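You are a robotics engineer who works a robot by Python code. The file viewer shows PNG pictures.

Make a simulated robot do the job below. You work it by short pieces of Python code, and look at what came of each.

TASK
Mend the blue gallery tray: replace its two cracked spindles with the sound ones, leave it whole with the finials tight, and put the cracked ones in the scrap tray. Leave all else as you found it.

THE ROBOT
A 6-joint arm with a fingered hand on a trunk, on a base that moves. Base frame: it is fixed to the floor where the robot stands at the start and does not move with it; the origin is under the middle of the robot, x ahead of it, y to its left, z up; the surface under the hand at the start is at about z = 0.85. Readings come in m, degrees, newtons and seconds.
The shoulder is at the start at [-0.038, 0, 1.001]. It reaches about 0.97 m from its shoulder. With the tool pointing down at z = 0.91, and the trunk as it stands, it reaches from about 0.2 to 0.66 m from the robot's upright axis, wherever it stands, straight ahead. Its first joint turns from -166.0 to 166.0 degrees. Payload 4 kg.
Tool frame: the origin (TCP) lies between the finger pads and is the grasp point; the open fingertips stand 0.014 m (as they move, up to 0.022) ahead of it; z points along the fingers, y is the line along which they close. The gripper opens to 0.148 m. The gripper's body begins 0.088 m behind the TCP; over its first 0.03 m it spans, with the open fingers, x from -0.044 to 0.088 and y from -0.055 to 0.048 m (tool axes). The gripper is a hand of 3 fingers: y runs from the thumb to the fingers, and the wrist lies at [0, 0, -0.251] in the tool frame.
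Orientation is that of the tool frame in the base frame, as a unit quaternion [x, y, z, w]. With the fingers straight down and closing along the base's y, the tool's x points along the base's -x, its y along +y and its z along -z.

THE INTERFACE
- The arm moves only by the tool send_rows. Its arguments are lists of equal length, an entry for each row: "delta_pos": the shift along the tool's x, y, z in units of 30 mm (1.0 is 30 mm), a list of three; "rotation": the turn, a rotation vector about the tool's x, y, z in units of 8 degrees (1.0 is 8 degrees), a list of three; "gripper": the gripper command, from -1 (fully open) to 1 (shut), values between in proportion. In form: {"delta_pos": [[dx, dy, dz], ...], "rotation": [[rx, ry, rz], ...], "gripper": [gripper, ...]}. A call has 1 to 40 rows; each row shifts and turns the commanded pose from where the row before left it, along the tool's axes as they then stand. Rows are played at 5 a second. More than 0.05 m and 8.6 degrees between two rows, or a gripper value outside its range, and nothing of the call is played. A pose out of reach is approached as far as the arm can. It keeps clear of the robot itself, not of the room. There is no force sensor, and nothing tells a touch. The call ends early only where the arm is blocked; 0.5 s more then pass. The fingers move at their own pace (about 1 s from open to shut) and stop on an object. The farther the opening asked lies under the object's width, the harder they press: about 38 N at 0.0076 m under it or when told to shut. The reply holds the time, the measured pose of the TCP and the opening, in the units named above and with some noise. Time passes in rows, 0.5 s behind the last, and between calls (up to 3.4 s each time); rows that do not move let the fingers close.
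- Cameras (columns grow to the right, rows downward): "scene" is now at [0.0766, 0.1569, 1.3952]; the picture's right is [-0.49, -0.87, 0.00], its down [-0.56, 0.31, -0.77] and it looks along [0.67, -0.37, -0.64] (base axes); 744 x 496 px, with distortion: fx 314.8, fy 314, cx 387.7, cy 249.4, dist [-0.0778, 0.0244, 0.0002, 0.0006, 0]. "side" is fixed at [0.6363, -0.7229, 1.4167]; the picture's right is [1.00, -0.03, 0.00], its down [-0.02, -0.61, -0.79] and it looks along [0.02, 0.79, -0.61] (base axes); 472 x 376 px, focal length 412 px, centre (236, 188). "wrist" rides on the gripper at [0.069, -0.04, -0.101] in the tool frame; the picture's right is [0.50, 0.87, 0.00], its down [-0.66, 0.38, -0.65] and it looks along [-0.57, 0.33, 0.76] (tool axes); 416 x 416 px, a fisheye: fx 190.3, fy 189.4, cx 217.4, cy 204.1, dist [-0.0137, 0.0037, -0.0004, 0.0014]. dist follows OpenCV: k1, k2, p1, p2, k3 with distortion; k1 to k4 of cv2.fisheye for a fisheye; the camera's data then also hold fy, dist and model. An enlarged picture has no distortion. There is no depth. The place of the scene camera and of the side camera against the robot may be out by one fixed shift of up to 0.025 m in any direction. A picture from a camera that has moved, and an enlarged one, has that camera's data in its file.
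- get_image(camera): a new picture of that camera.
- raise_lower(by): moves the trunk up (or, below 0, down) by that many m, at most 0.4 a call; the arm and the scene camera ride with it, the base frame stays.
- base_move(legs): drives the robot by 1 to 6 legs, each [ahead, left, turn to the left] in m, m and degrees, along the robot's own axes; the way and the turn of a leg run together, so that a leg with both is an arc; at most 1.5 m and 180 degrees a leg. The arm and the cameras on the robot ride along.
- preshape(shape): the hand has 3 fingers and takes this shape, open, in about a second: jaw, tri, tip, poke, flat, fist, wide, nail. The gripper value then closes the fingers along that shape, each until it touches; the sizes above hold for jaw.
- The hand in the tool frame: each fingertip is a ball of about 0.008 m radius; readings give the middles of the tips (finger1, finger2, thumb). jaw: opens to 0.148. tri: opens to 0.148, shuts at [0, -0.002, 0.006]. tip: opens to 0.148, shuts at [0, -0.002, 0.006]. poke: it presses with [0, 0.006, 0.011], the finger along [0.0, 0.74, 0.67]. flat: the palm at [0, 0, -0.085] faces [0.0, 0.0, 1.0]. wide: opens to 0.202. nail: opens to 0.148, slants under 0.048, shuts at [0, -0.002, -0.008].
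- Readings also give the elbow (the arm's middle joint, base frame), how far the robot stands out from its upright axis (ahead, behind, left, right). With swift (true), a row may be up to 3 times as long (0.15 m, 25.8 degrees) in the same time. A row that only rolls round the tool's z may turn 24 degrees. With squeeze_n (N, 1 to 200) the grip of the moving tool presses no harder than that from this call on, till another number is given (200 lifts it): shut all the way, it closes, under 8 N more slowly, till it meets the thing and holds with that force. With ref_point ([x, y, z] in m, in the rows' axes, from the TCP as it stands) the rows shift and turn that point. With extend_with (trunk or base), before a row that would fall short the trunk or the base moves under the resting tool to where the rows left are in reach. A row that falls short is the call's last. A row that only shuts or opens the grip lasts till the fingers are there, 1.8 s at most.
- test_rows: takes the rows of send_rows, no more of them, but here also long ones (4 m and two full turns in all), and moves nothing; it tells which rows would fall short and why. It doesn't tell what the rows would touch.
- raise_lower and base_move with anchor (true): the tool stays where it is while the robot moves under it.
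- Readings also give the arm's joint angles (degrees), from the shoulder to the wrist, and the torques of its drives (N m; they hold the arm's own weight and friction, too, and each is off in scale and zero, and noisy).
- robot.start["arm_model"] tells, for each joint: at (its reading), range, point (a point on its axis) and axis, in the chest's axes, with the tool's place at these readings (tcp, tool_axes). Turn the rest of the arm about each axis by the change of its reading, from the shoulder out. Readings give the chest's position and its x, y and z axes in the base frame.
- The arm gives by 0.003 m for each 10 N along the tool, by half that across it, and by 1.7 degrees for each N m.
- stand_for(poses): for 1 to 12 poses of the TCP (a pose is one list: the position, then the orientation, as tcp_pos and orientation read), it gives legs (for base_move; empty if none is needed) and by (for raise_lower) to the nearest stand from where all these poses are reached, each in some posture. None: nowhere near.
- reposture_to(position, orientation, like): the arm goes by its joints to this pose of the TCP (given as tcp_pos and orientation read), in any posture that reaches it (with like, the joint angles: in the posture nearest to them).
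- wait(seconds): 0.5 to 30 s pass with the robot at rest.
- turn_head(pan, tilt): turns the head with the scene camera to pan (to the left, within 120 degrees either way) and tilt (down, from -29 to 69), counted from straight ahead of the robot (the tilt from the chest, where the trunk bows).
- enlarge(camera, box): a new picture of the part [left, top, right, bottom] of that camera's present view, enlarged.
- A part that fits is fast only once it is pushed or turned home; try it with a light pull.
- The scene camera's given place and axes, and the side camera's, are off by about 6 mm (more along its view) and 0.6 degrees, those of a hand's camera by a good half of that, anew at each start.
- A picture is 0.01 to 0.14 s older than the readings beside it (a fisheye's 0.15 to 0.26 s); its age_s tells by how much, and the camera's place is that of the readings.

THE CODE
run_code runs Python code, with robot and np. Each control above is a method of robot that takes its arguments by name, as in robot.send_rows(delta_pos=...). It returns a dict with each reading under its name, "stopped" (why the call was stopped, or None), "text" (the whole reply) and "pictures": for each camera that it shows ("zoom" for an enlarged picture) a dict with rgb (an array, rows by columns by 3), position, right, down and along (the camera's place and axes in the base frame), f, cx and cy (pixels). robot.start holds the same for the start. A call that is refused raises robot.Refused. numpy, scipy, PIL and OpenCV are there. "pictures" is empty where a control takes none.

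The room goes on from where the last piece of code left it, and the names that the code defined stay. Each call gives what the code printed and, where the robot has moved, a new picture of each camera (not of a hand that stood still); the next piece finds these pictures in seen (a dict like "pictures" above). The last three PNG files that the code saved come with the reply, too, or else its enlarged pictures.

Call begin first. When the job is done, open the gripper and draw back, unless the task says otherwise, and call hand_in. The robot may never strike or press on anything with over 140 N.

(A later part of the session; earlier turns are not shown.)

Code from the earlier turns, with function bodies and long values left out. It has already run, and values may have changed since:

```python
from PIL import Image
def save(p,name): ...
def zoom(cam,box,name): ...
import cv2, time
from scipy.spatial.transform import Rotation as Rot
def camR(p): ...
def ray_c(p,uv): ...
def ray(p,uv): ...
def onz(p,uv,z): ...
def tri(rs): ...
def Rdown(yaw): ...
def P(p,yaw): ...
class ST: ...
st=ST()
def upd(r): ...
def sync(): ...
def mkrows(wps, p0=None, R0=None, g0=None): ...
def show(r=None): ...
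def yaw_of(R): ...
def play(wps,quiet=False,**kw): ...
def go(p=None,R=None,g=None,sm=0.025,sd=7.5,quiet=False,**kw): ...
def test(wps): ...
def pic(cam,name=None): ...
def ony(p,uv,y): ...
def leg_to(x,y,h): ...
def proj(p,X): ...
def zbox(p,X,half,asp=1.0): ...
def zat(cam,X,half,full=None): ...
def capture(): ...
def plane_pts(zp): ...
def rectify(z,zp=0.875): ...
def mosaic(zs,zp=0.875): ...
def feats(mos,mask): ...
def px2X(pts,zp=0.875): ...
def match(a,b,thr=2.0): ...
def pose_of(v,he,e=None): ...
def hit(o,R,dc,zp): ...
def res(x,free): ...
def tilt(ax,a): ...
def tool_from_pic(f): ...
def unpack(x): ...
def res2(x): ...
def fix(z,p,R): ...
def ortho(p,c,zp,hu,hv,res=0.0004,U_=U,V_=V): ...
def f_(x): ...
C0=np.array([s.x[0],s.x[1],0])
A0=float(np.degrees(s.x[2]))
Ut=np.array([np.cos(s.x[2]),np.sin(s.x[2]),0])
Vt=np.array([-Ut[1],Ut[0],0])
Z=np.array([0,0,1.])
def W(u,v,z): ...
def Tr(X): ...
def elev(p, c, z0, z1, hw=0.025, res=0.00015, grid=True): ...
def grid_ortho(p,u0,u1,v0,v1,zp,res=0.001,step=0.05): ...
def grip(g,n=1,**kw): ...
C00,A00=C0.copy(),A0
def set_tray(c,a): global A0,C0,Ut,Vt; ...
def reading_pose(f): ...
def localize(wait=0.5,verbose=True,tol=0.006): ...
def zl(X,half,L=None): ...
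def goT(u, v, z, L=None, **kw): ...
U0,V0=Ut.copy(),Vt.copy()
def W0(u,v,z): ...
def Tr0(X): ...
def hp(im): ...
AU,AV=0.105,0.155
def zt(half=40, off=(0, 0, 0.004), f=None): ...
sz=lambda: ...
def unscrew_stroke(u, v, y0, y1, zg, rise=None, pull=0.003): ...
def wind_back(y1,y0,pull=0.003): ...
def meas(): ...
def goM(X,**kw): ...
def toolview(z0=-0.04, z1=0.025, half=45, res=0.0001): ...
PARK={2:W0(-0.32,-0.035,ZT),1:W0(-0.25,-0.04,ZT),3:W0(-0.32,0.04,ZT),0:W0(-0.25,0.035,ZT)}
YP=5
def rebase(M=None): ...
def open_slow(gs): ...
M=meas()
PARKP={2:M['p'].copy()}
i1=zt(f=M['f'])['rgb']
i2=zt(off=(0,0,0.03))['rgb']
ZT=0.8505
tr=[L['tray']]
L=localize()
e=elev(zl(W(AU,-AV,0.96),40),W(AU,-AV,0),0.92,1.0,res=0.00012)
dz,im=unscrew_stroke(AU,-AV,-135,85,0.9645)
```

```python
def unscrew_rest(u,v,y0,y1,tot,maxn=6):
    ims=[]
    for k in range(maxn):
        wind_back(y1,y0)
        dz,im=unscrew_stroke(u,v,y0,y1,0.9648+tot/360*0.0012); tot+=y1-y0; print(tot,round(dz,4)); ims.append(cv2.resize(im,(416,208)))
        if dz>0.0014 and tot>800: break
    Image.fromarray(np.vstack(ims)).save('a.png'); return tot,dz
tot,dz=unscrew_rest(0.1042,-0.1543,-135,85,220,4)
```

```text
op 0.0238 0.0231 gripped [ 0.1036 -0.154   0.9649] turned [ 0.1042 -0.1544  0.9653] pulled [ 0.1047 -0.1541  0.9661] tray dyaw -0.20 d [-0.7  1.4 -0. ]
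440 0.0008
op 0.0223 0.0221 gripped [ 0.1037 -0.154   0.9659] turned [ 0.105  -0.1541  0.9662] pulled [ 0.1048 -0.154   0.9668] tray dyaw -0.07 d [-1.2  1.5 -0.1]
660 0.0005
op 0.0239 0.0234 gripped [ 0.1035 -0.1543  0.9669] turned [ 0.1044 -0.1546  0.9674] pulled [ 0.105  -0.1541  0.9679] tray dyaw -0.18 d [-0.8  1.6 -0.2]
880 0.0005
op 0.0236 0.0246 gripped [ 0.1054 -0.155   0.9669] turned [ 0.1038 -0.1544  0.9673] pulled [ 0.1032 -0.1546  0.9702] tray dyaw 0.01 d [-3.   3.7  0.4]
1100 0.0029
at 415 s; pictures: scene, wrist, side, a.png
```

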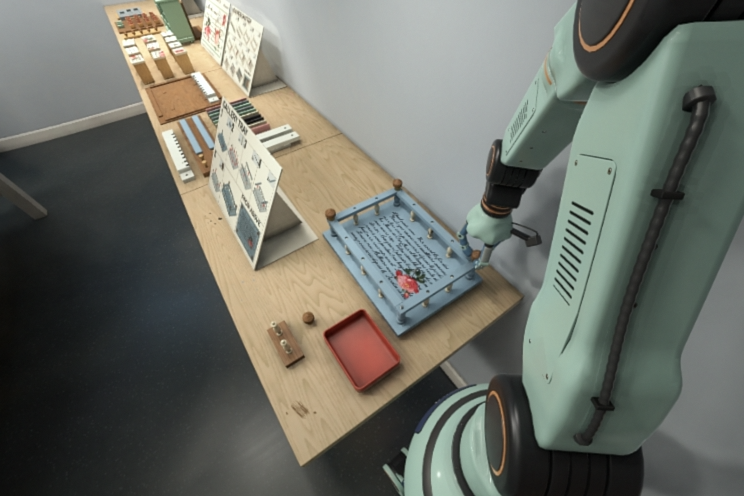

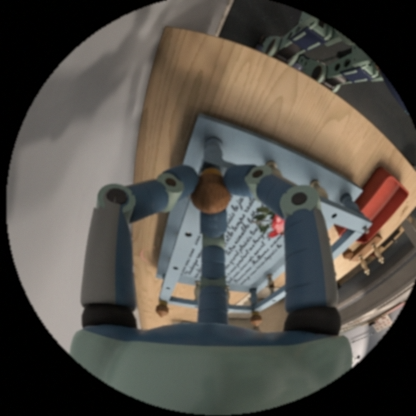

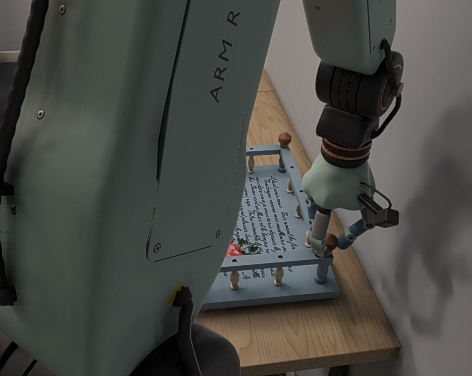

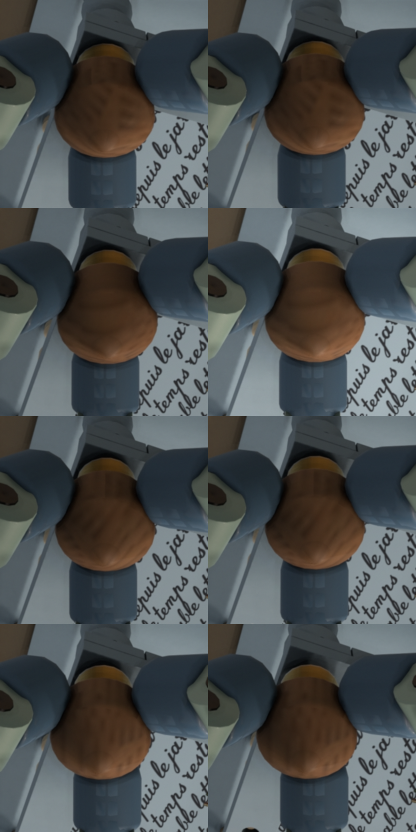

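```python
def lift_finial():
    z0=st.L['t'][2]
    go(st.cp+Z*0.005,sm=0.001,quiet=True); L=localize()
    if L['t'][2]-z0<0.003: raise RuntimeError('not rising')
    go(st.cp+Z*0.012,sm=0.002,quiet=True); L=localize(); set_tray(*L['tray'])
    go(st.cp+Z*0.045,sm=0.009,quiet=True)
def park_finial(i,via=None):
    if via is not None: go(via,sm=0.02,quiet=True)
    go(PARK[i]*[1,1,0]+1.02*Z,Rdown(YP),sm=0.02,quiet=True)
    rebase(); go(PARK[i]*[1,1,0]+Z*0.90,sm=0.015,quiet=True)
    rebase(); go(PARK[i]*[1,1,0]+Z*0.880,sm=0.004,quiet=True)
    rebase(); tv_=toolview(-0.045,0.02)
    go(st.cp*[1,1,0]+Z*0.877,sm=0.002,quiet=True)
    for k in range(7):
        go(st.cp-Z*0.001,sm=0.001,quiet=True); M=meas(); print(round(st.cp[2],4),round(M['p'][2],4),st.r['joint torques'])
        if M['p'][2]-st.cp[2]>0.0012: break
    go(st.cp+Z*0.0008,sm=0.001,quiet=True)
    open_slow([0.72,0.66,0.6,0.55,0.5,0.45,0.4,0.4])
    M=meas(); PARKP[i]=M['p'].copy(); i1=zt(f=M['f'])['rgb']
    go(st.cp+Z*0.03,sm=0.006,quiet=True); i2=zt(off=(0,0,0.03))['rgb']
    go(st.cp*[1,1,0]+Z*1.03,sm=0.02)
    Image.fromarray(np.hstack([cv2.resize(tv_,(320,416)),i1,i2])).save('a.png')
lift_finial()
park_finial(1,via=W(0.0,-0.12,1.03))
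```

```text
loc n 328 tool in tray [ 0.1034 -0.1545  0.974 ] yaw-A0 79.50 tilt [0.06 0.25] | vs reading mm [-2.4  3.8  0.4] deg [-0.05  0.05 -0.1 ] | vs cmd [-2.8  1.5 -4.5]
loc n 341 tool in tray [ 0.1045 -0.154   0.9877] yaw-A0 79.57 tilt [-0.05  0.22] | vs reading mm [-2.7  2.3  0.8] deg [-0.11  0.17 -0.02] | vs cmd [-1.8  2.1 -2.8]
0.876 0.8764 [2.05, -17.98, -0.88, -2.81, 0.06, 0.01, 0.07]
0.875 0.8757 [2.31, -18.38, -0.66, -3.07, 0.0, -0.06, -0.02]
0.874 0.8748 [2.21, -18.0, -0.9, -2.84, -0.04, 0.03, 0.02]
0.873 0.8743 [2.69, -17.76, -0.97, -1.97, 0.03, 0.16, 0.01]
t 436.6 p [ 0.4646 -0.186   1.0284] err mm [-2.7 -1.9 -1.6] rot err [ 0.23 -0.1  -0.64] yaw 4.4 op 0.0444 q [-7.6, 15.1, 0.0, 117.6, -0.9, 42.8, 9.9] tau [1.86, -14.31, -1.2, -5.08, -0.01, 0.11, 0.02]
at 437 s; pictures: scene, wrist, side, a.png
```

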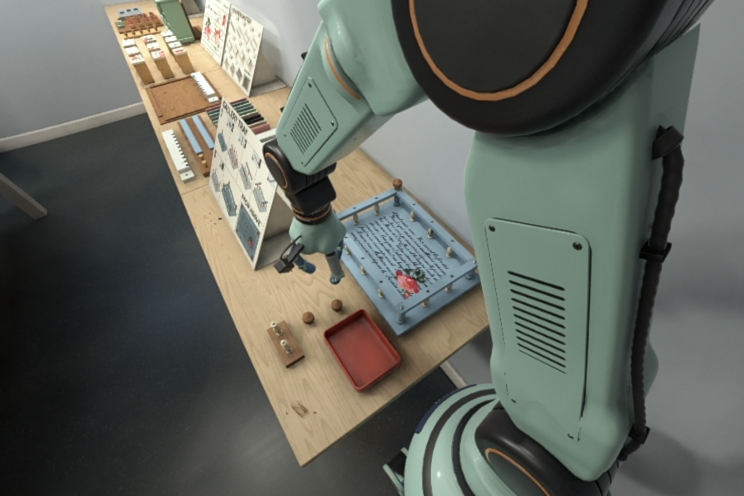

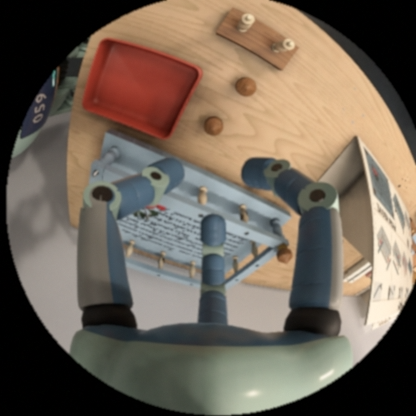

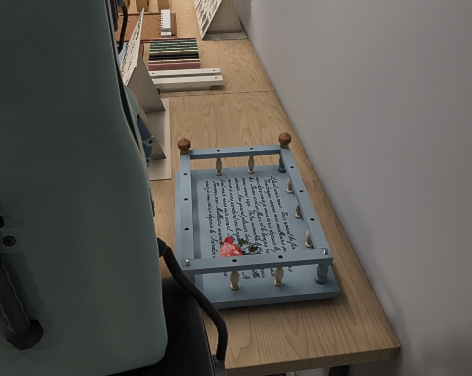

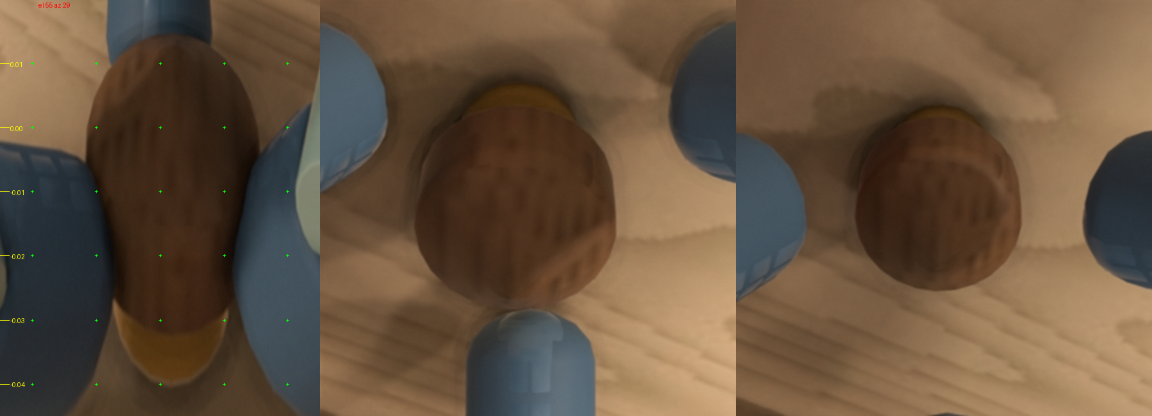

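```python
rebase()
go(W(0.0,0.05,1.04),Rdown(-60),g=0.38,quiet=True)
L=localize(); set_tray(*L['tray']); print((C0-C00)@U0,(C0-C00)@V0,A0)
go(W(0.075,0.1545,1.02),Rdown(-135),sm=0.015,quiet=True); print(st.r['stands out'])
L=localize()
goT(0.1045,0.1545,1.0,sm=0.01); print(st.r['stands out'], 'wall at', (W0(0.147,0.15,0)-np.r_[st.r['robot x, y, heading'][:2],0])@np.array([np.cos(np.radians(5.8)),np.sin(np.radians(5.8)),0]))
L=localize()
goT(0.1045,0.1545,0.9645,sm=0.008)
L=localize(); e=elev(zl(W(0.1045,0.1545,0.96),40),W(0.1045,0.1545,0),0.92,1.0,res=0.00012); Image.fromarray(e).save('b.png')
dz,im=unscrew_stroke(0.1045,0.1545,-135,85,0.9645); print(dz,st.r['stands out']); Image.fromarray(im).save('a.png')
```

```text
loc n 903 tool in tray [0.0052 0.0467 1.0414] yaw-A0 -65.72 tilt [-0.21 -0.07] | vs reading mm [ 1.5  0.4 -0.1] deg [-0.06  0.03 -0.09] | vs cmd [ 5.5 -2.8  1.4]
-0.04591772921678873 -0.006456453581932503 4.827572111846823
[0.696, 0.26, 0.356, 0.301]
loc n 384 tool in tray [0.0782 0.1507 1.022 ] yaw-A0 -140.36 tilt [-0.17 -0.09] | vs reading mm [-1.1 -0.9 -1.1] deg [-0.05  0.09  0.02] | vs cmd [ 3.5 -3.5  2. ]
t 443.5 p [0.7601 0.029  0.9996] err mm [ 6.2 -2.4  1.6] rot err [-0.15  0.06 -0.59] yaw -135.6 op 0.0453 q [23.4, 50.0, 0.0, 59.7, 2.0, 66.4, 117.2] tau [2.75, -24.85, -0.91, -6.44, -0.06, 0.0, 0.03]  
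[0.699, 0.26, 0.356, 0.327] wall at 0.3430772849700564
loc n 300 tool in tray [0.1049 0.1538 1.0004] yaw-A0 -140.32 tilt [-0.08 -0.02] | vs reading mm [-1.5 -1.   0.7] deg [-0.01 -0.05 -0.02] | vs cmd [ 4.  -4.1  2.3]
t 445.3 p [0.7568 0.0258 0.9639] err mm [ 3.4 -6.2  1.7] rot err [-0.04  0.11 -0.44] yaw -135.4 op 0.0453 q [23.2, 52.1, 0.0, 61.8, 2.0, 62.3, 117.3] tau [2.84, -25.83, -1.04, -6.07, 0.07, -0.11, 0.03]  
loc n 256 tool in tray [0.1029 0.1523 0.9652] yaw-A0 -140.31 tilt [-0.12 -0.04] | vs reading mm [-0.8 -0.1  0.3] deg [-0.   -0.01  0.02] | vs cmd [ 2.6 -6.5  3.1]
op 0.0229 0.0231 gripped [0.1046 0.1547 0.9634] turned [0.1043 0.1548 0.9645] pulled [0.1041 0.1549 0.9648] tray dyaw -0.03 d [-0.7 -1.3  0.4]
0.00029462252600598315 [0.657, 0.26, 0.356, 0.321]
at 457 s; pictures: scene, wrist, side, b.png, a.png
```

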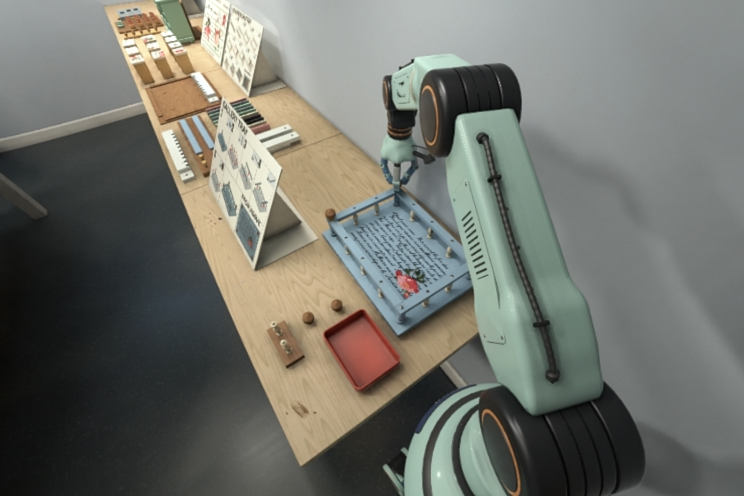

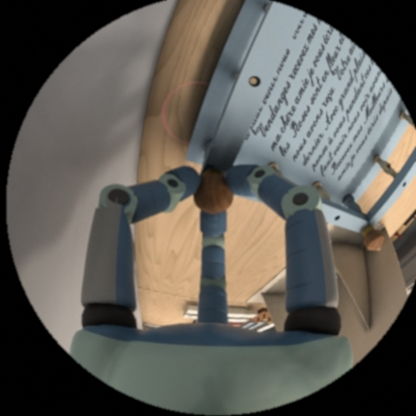

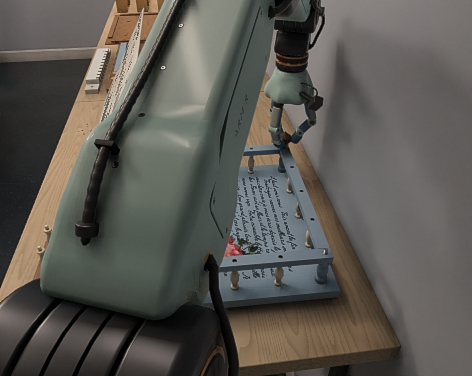

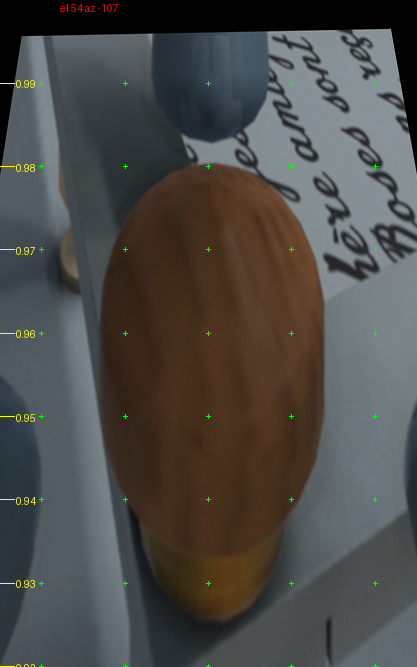

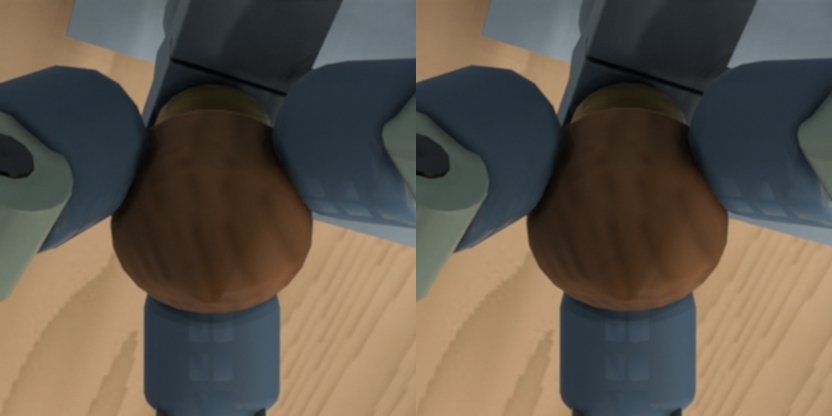

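```python
tot,dz=unscrew_rest(0.1043,0.1547,-135,85,220,5)
```

```text
op 0.0228 0.0226 gripped [0.1047 0.1547 0.9661] turned [0.1038 0.154  0.9667] pulled [0.1039 0.1539 0.9674] tray dyaw 0.35 d [ 1.2 -2.2 -0.1]
440 0.0007
op 0.0236 0.0239 gripped [0.1041 0.1545 0.9655] turned [0.1039 0.1547 0.9665] pulled [0.1038 0.1545 0.9669] tray dyaw 0.42 d [ 1.3 -2.5  0.1]
660 0.0005
op 0.0233 0.025 gripped [0.1043 0.1542 0.9675] turned [0.1034 0.1545 0.9677] pulled [0.1034 0.1545 0.9682] tray dyaw 0.30 d [ 1.  -1.4  0.3]
880 0.0004
op 0.0217 0.0206 gripped [0.1038 0.1552 0.9671] turned [0.104  0.1549 0.9684] pulled [0.1042 0.1554 0.9715] tray dyaw 0.24 d [ 0.5 -1.1  0.5]
1100 0.0031
at 529 s; pictures: scene, wrist, side, a.png
```

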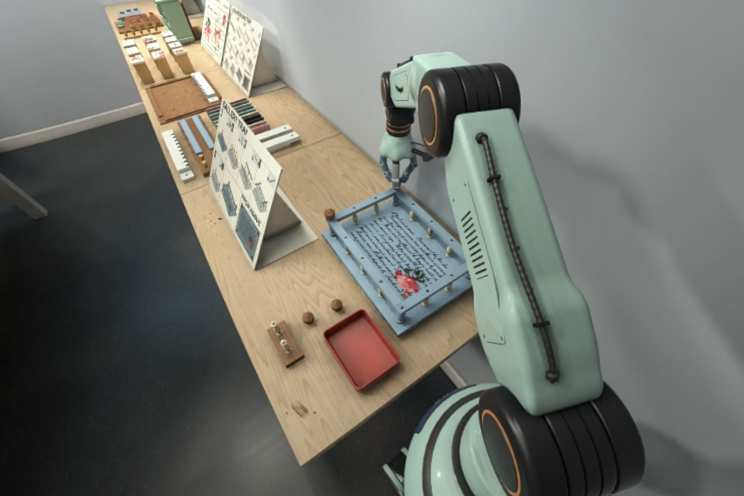

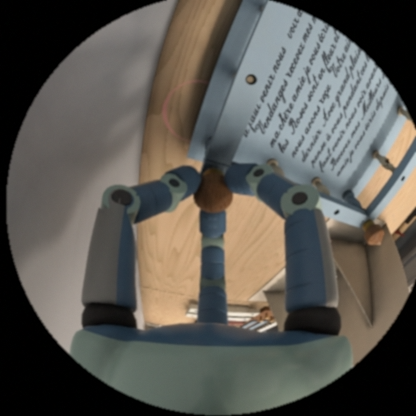

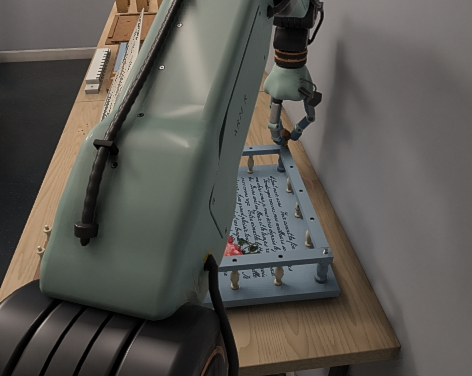

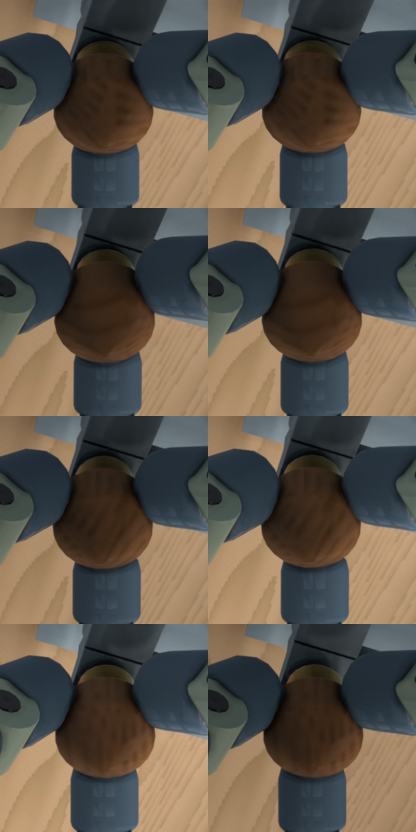

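```python
lift_finial()
def rebase_yaw():
    M=meas(); e=(M['R']*st.cR.inv()).as_rotvec(); st.cR=Rot.from_rotvec([0,0,e[2]])*st.cR; print('yaw rebased %.2f'%np.degrees(e[2]))
rebase_yaw(); rebase()
park_finial(0,via=W(0.0,0.03,1.03))
```

```text
loc n 435 tool in tray [0.1042 0.1563 0.9757] yaw-A0 78.07 tilt [-0.07 -0.15] | vs reading mm [ 0.8 -1.8  0.8] deg [ 0.07  0.01 -0.29] | vs cmd [ 3.4 -5.1 -2.3]
loc n 508 tool in tray [0.1048 0.1547 0.9888] yaw-A0 78.08 tilt [-0.06 -0.17] | vs reading mm [-0.3 -2.2  0.1] deg [ 0.04  0.   -0.27] | vs cmd [ 4.3 -6.6 -1.3]
yaw rebased -1.88
0.876 0.8753 [2.19, -21.14, -1.22, -4.19, 0.0, -0.03, 0.0]
0.875 0.8756 [2.33, -19.62, -0.93, -3.89, -0.04, -0.05, 0.05]
0.874 0.8753 [1.94, -18.02, -1.05, -2.94, -0.03, -0.13, 0.05]
t 550.6 p [ 0.4601 -0.1117  1.031 ] err mm [ 0.2 -0.5  1. ] rot err [-0.11 -0.12  0.39] yaw 5.4 op 0.0447 q [-6.3, 24.1, 0.0, 102.1, -0.7, 49.6, 7.2] tau [1.98, -17.25, -1.03, -5.69, 0.02, 0.1, 0.09]
at 551 s; pictures: scene, wrist, side, a.png
```

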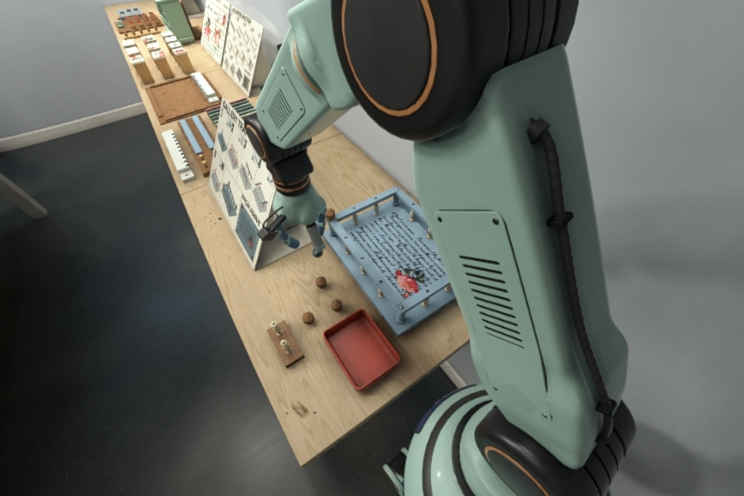

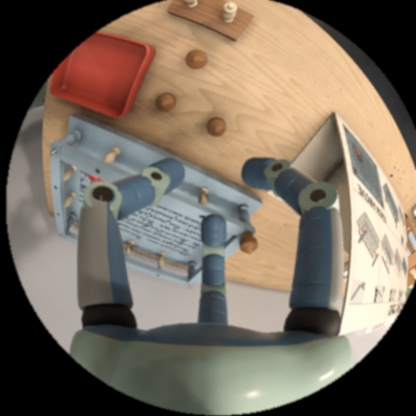

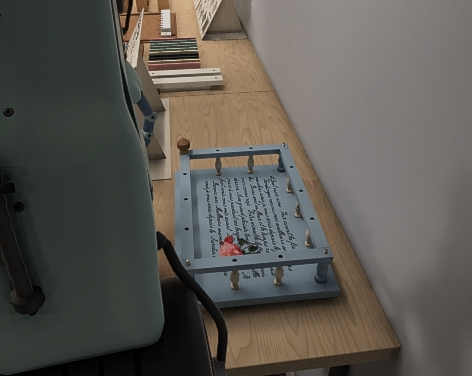

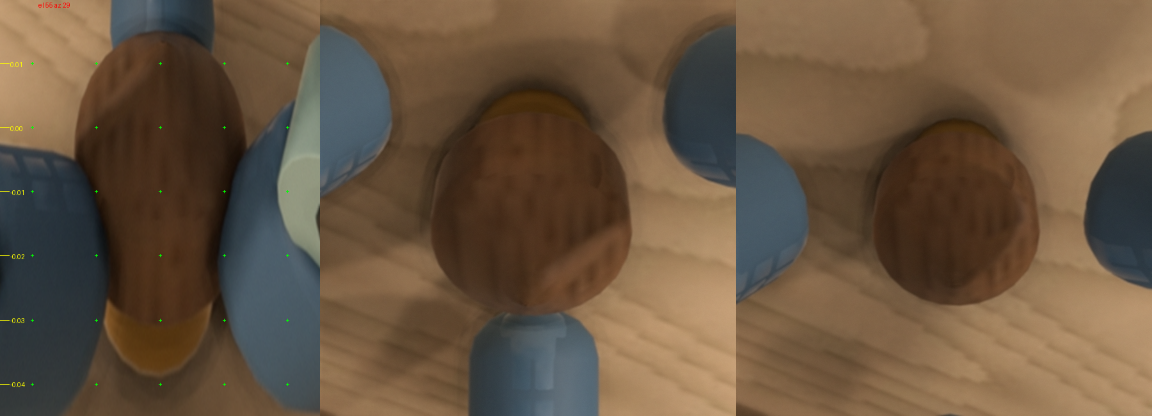

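```python
rebase_yaw(); rebase()
go(W(-0.08,0.08,1.04),Rdown(30),g=0.38,quiet=True)
L=localize(); set_tray(*L['tray']); print((C0-C00)@U0,(C0-C00)@V0,A0)
rebase()
go(W(-0.105,0.1545,1.005),sm=0.012,quiet=True)
L=localize()
goT(-0.105,0.1545,0.9645,sm=0.008)
L=localize(); e=elev(zl(W(-0.105,0.1545,0.96),40),W(-0.105,0.1545,0),0.92,1.0,res=0.00012); Image.fromarray(e).save('b.png')
go(R=Rdown(-5))
save(zat('scene',W(-0.14,0.16,1.05),55),'a.png')
```

```text
yaw rebased 0.36
loc n 694 tool in tray [-0.0776  0.0808  1.0386] yaw-A0 24.86 tilt [0.17 0.17] | vs reading mm [ 1.6  0.  -0. ] deg [ 0.06 -0.05  0.09] | vs cmd [ 2.3  1.  -1.4]
-0.04642388518858238 -0.00484951471335551 5.012804601281363
loc n 378 tool in tray [-0.1076  0.1547  1.0054] yaw-A0 24.82 tilt [0.1  0.09] | vs reading mm [ 0.  -0.7 -0.2] deg [-0.07 -0.03 -0.01] | vs cmd [-2.7 -0.   0.4]
t 556.8 p [0.5493 0.0117 0.9658] err mm [-0.9  0.3  1.7] rot err [ 0.03 -0.11 -0.2 ] yaw 29.8 op 0.0457 q [4.4, 44.4, 0.0, 76.5, 0.3, 54.7, -28.6] tau [2.34, -23.94, -0.7, -5.42, 0.01, -0.07, 0.08]  
loc n 299 tool in tray [-0.1037  0.1552  0.9659] yaw-A0 24.83 tilt [0.13 0.09] | vs reading mm [-0.6  0.1  0.4] deg [ 0.01 -0.01  0.  ] | vs cmd [-1.4  0.7  1.8]
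t 558.7 p [0.5492 0.0128 0.9651] err mm [-1.   1.4  1. ] rot err [-0.01 -0.23  0.3 ] yaw -4.7 op 0.0457 q [4.4, 44.6, 0.0, 76.1, 0.1, 55.0, 6.2] tau [2.47, -22.87, -1.14, -5.24, 0.05, -0.01, 0.01]
at 559 s; pictures: scene, wrist, side, b.png, a.png
```

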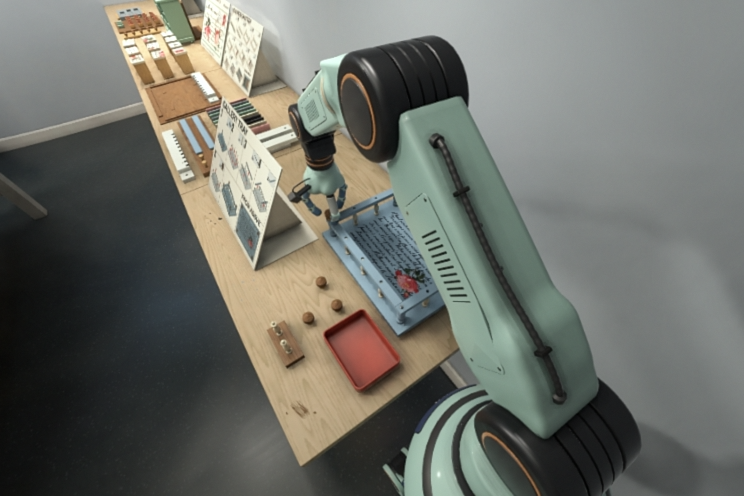

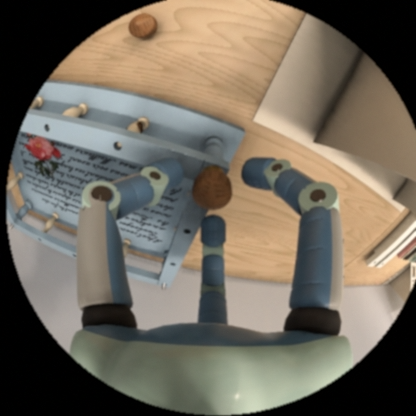

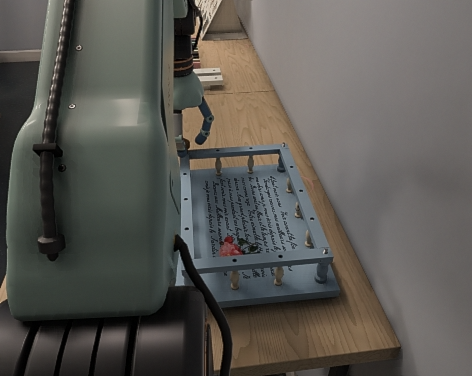

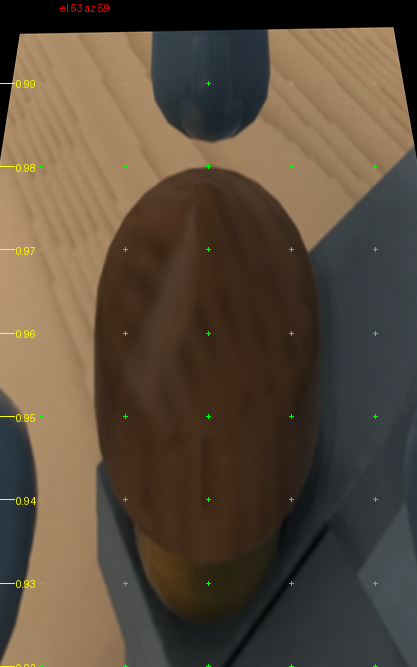

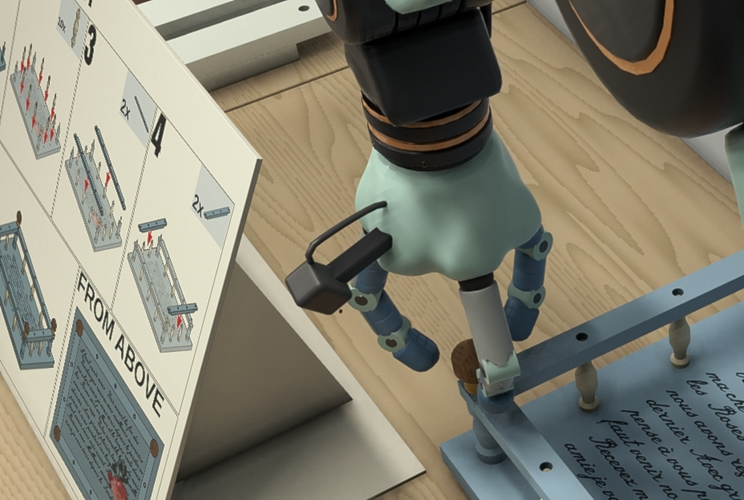

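```python
go(R=Rdown(-15),quiet=True)
dz,im=unscrew_stroke(-0.105,0.1547,-15,165,0.9645)
tot,dz=unscrew_rest(-0.105,0.1547,-15,165,180,7)
```

```text
op 0.0225 0.0223 gripped [-0.1047  0.1543  0.9629] turned [-0.1049  0.1546  0.9638] pulled [-0.1052  0.1548  0.9645] tray dyaw 0.07 d [-0.1  0.3  0.7]
few matches
op 0.024 0.024 gripped [-0.1063  0.1554  0.9681] turned [-0.1053  0.1537  0.9676] pulled [-0.1054  0.1536  0.9683] tray dyaw -0.07 d [ 0.  -0.7  0.4]
360 0.0006
op 0.0239 0.0224 gripped [-0.1056  0.1547  0.966 ] turned [-0.1052  0.1545  0.9661] pulled [-0.1053  0.1543  0.9668] tray dyaw -0.07 d [-0.7 -0.8  0.4]
540 0.0007
few matches
op 0.0216 0.0205 gripped [-0.1056  0.1553  0.9688] turned [-0.1058  0.1539  0.9694] pulled [-0.1057  0.1539  0.9699] tray dyaw -0.30 d [-2.  -1.5  1.3]
720 0.0005
op 0.0213 0.0218 gripped [-0.1061  0.1549  0.9681] turned [-0.1048  0.1539  0.9676] pulled [-0.1052  0.1538  0.9682] tray dyaw -0.51 d [-3.  -2.2  0.9]
900 0.0006
few matches
op 0.0217 0.0219 gripped [-0.1064  0.1549  0.9695] turned [-0.105   0.1546  0.9699] pulled [-0.105   0.1546  0.9723] tray dyaw -0.40 d [-3.3 -1.1  1. ]
1080 0.0024
at 651 s; pictures: scene, wrist, side, a.png
```

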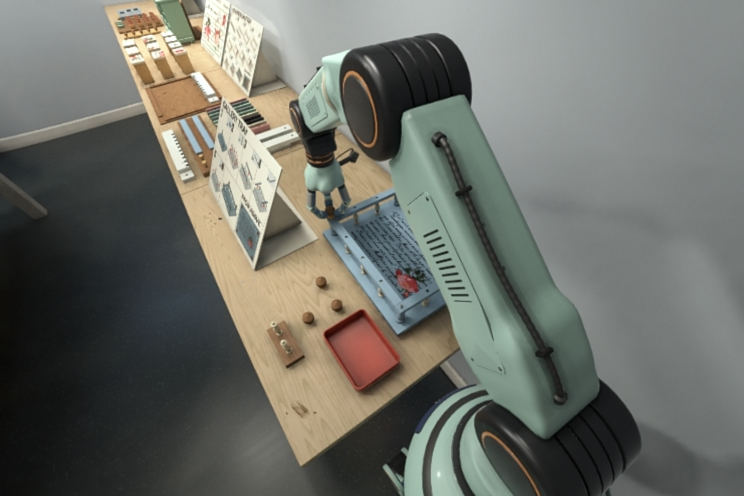

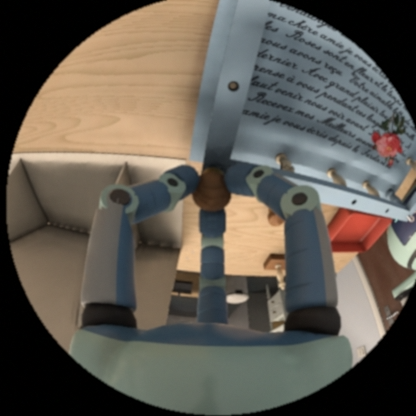

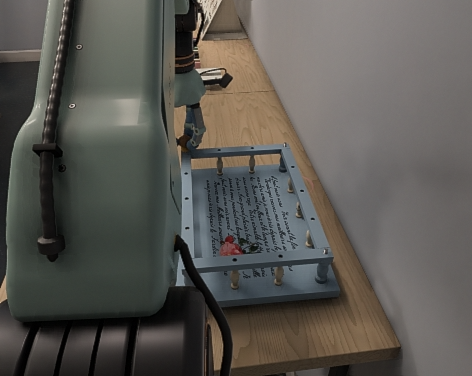

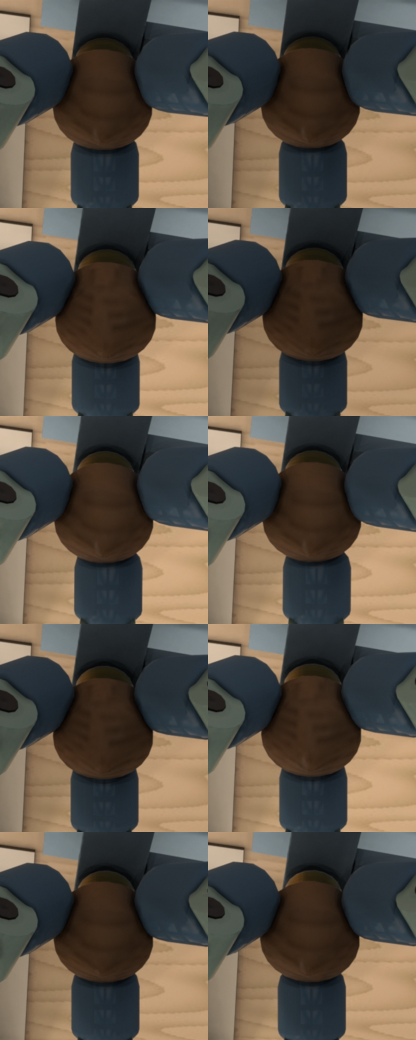

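```python
def lift_finial(h=0.045):
    z0=st.L['t'][2]
    go(st.cp+Z*0.005,sm=0.001,quiet=True); L=localize()
    if L['t'][2]-z0<0.003: raise RuntimeError('not rising')
    go(st.cp+Z*0.012,sm=0.002,quiet=True); L=localize(); set_tray(*L['tray'])
    go(st.cp+Z*h,sm=0.009,quiet=True)
lift_finial(0.015)
rebase_yaw(); rebase()
go(W(-0.08,0.03,1.02),sm=0.015,quiet=True)
go(R=Rdown(60),quiet=True)
park_finial(3,via=W0(-0.25,0.0,1.02))
```

```text
loc n 242 tool in tray [-0.1069  0.1548  0.9773] yaw-A0 160.54 tilt [-0.19  0.1 ] | vs reading mm [-3.2 -2.   0.8] deg [-0.07 -0.01  0.46] | vs cmd [-5.5 -1.9 -3.3]
loc n 296 tool in tray [-0.1053  0.1548  0.9902] yaw-A0 160.54 tilt [-0.27  0.09] | vs reading mm [-2.7 -1.8  0.7] deg [-0.04  0.05  0.4 ] | vs cmd [-3.9 -1.7 -2.5]
yaw rebased 0.15
0.876 0.8761 [2.58, -20.24, -0.78, -2.84, 0.03, 0.09, 0.03]
0.875 0.8762 [2.04, -19.33, -1.24, -2.75, 0.09, 0.24, 0.02]
t 676.9 p [ 0.3894 -0.1134  1.0295] err mm [ 0.7  0.4 -0.5] rot err [ 0.11  0.12 -0.07] yaw 4.9 op 0.0436 q [-14.2, 26.3, 0.0, 98.5, -1.3, 50.9, 15.8] tau [1.82, -18.58, -1.19, -5.79, 0.02, 0.04, 0.04]
at 677 s; pictures: scene, wrist, side, a.png
```

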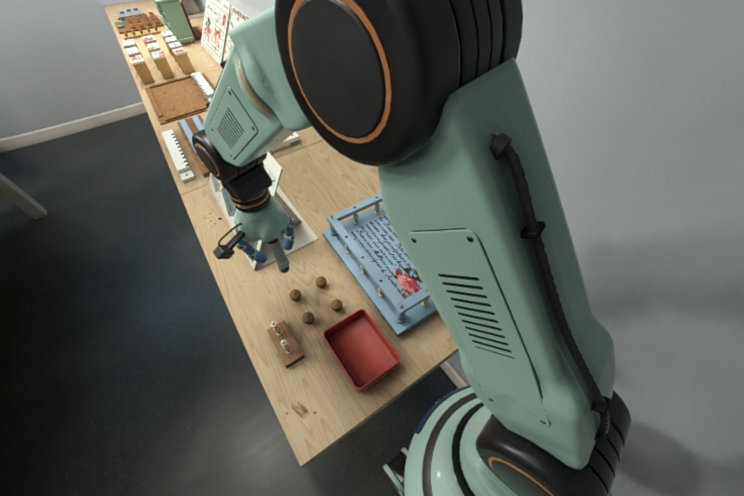

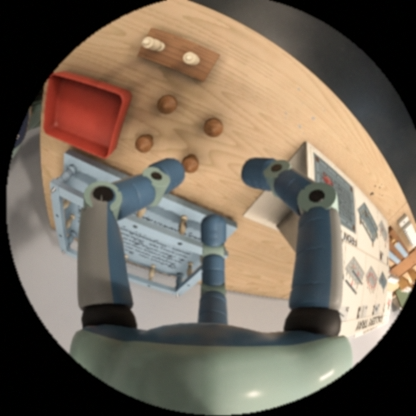

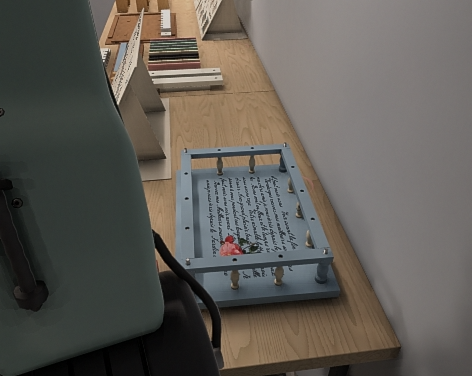

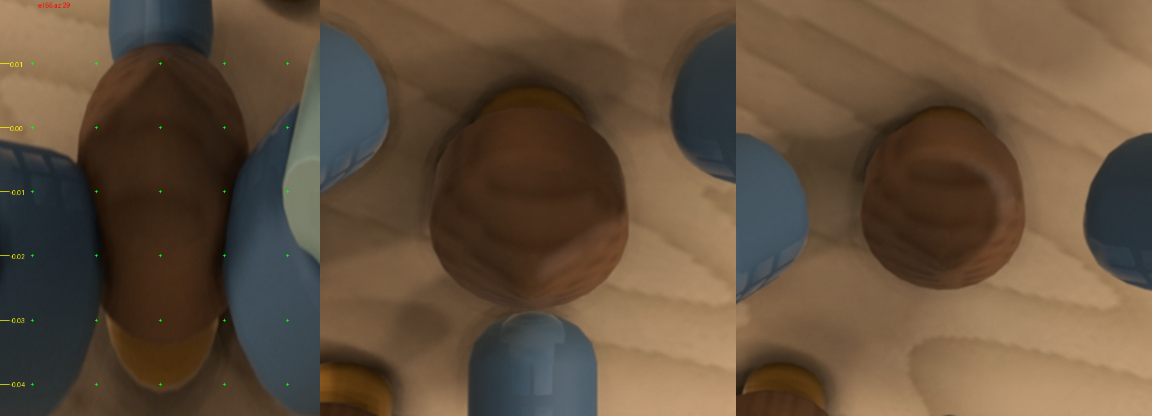

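```python
HOLES={'N':[(-0.105,v) for v in (-0.0775,0,0.0775)],'F':[(0.105,v) for v in (-0.0775,0,0.0775)],'L':[(u,0.155) for u in (-0.035,0.035)],'R':[(u,-0.155) for u in (-0.035,0.035)]}
STUD=[(0.1045,0.1547),(0.1045,-0.1545),(-0.105,-0.1545),(-0.105,0.1547)]
def totray(z):
    # picture with its pose in the tray's frame
    Rm=np.c_[Ut,Vt,Z]; q=dict(z); q['position']=Tr(z['position'])
    for k in ('right','down','along'): q[k]=np.array(z[k])@Rm
    return q
def vis(L,X,lim=170):
    uv=proj(L['ff'],X); return np.hypot(uv[0]-217,uv[1]-204)<lim and uv[1]<300
sv=[]
rebase()
for (u,v,z_,y) in [(-0.05,-0.08,1.01,60),(0.03,-0.10,1.01,-60),(0.03,0.07,1.01,10),(-0.04,0.07,1.01,110),(-0.04,-0.07,1.01,-130)]:
    go(W(u,v,z_),Rdown(y),quiet=True); L=localize()
    d={}
    for i,(a,b) in enumerate(STUD):
        if vis(L,W(a,b,0.943)): d['s',i]=totray(zl(W(a,b,0.943),35))
    for k,hs in HOLES.items():
        for j,(a,b) in enumerate(hs):
            if vis(L,W(a,b,0.94)): d[k,j]=totray(zl(W(a,b,0.94),35))
    sv.append(d)
EX,EY=np.array([1.,0,0]),np.array([0,1.,0])
rows=[]
for i in range(4):
    rows.append(np.hstack([elev(d['s',i],STUD[i],0.925,0.96,hw=0.014,res=0.0001) if ('s',i) in d else np.zeros((350,280,3),np.uint8) for d in sv]))
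Image.fromarray(np.vstack([r[:350] for r in rows])).save('a.png')
```

```text
loc n 910 tool in tray [-0.0504 -0.0803  1.0088] yaw-A0 55.27 tilt [-0.03  0.13] | vs reading mm [-0.5  0.6  0.8] deg [-0.04  0.08  0.02] | vs cmd [-0.4 -0.3 -1.2]
loc n 791 tool in tray [ 0.0282 -0.0998  1.0092] yaw-A0 -64.84 tilt [-0.04  0.13] | vs reading mm [-1.   1.1 -0.1] deg [ 0.06 -0.01 -0.03] | vs cmd [-1.8  0.  -0.8]
loc n 1033 tool in tray [0.0307 0.0698 1.0114] yaw-A0 5.39 tilt [ 0.07 -0.29] | vs reading mm [-0.9  0.4  0.7] deg [-0.11  0.1   0.04] | vs cmd [ 0.7 -0.1  1.4]
loc n 635 tool in tray [-0.0413  0.07    1.0101] yaw-A0 105.32 tilt [ 0.16 -0.05] | vs reading mm [-0.8  0.7 -0.1] deg [ 0.05 -0.13  0.01] | vs cmd [-1.3 -0.1  0.1]
loc n 793 tool in tray [-0.0427  0.0048  1.0091] yaw-A0 160.80 tilt [ 1.05 -0.31] | vs reading mm [-0.3  1.   0.5] deg [-0.02  0.05  0.1 ] | vs cmd [-8.7 74.4 -0.9]
at 693 s; pictures: scene, wrist, side, a.png
```

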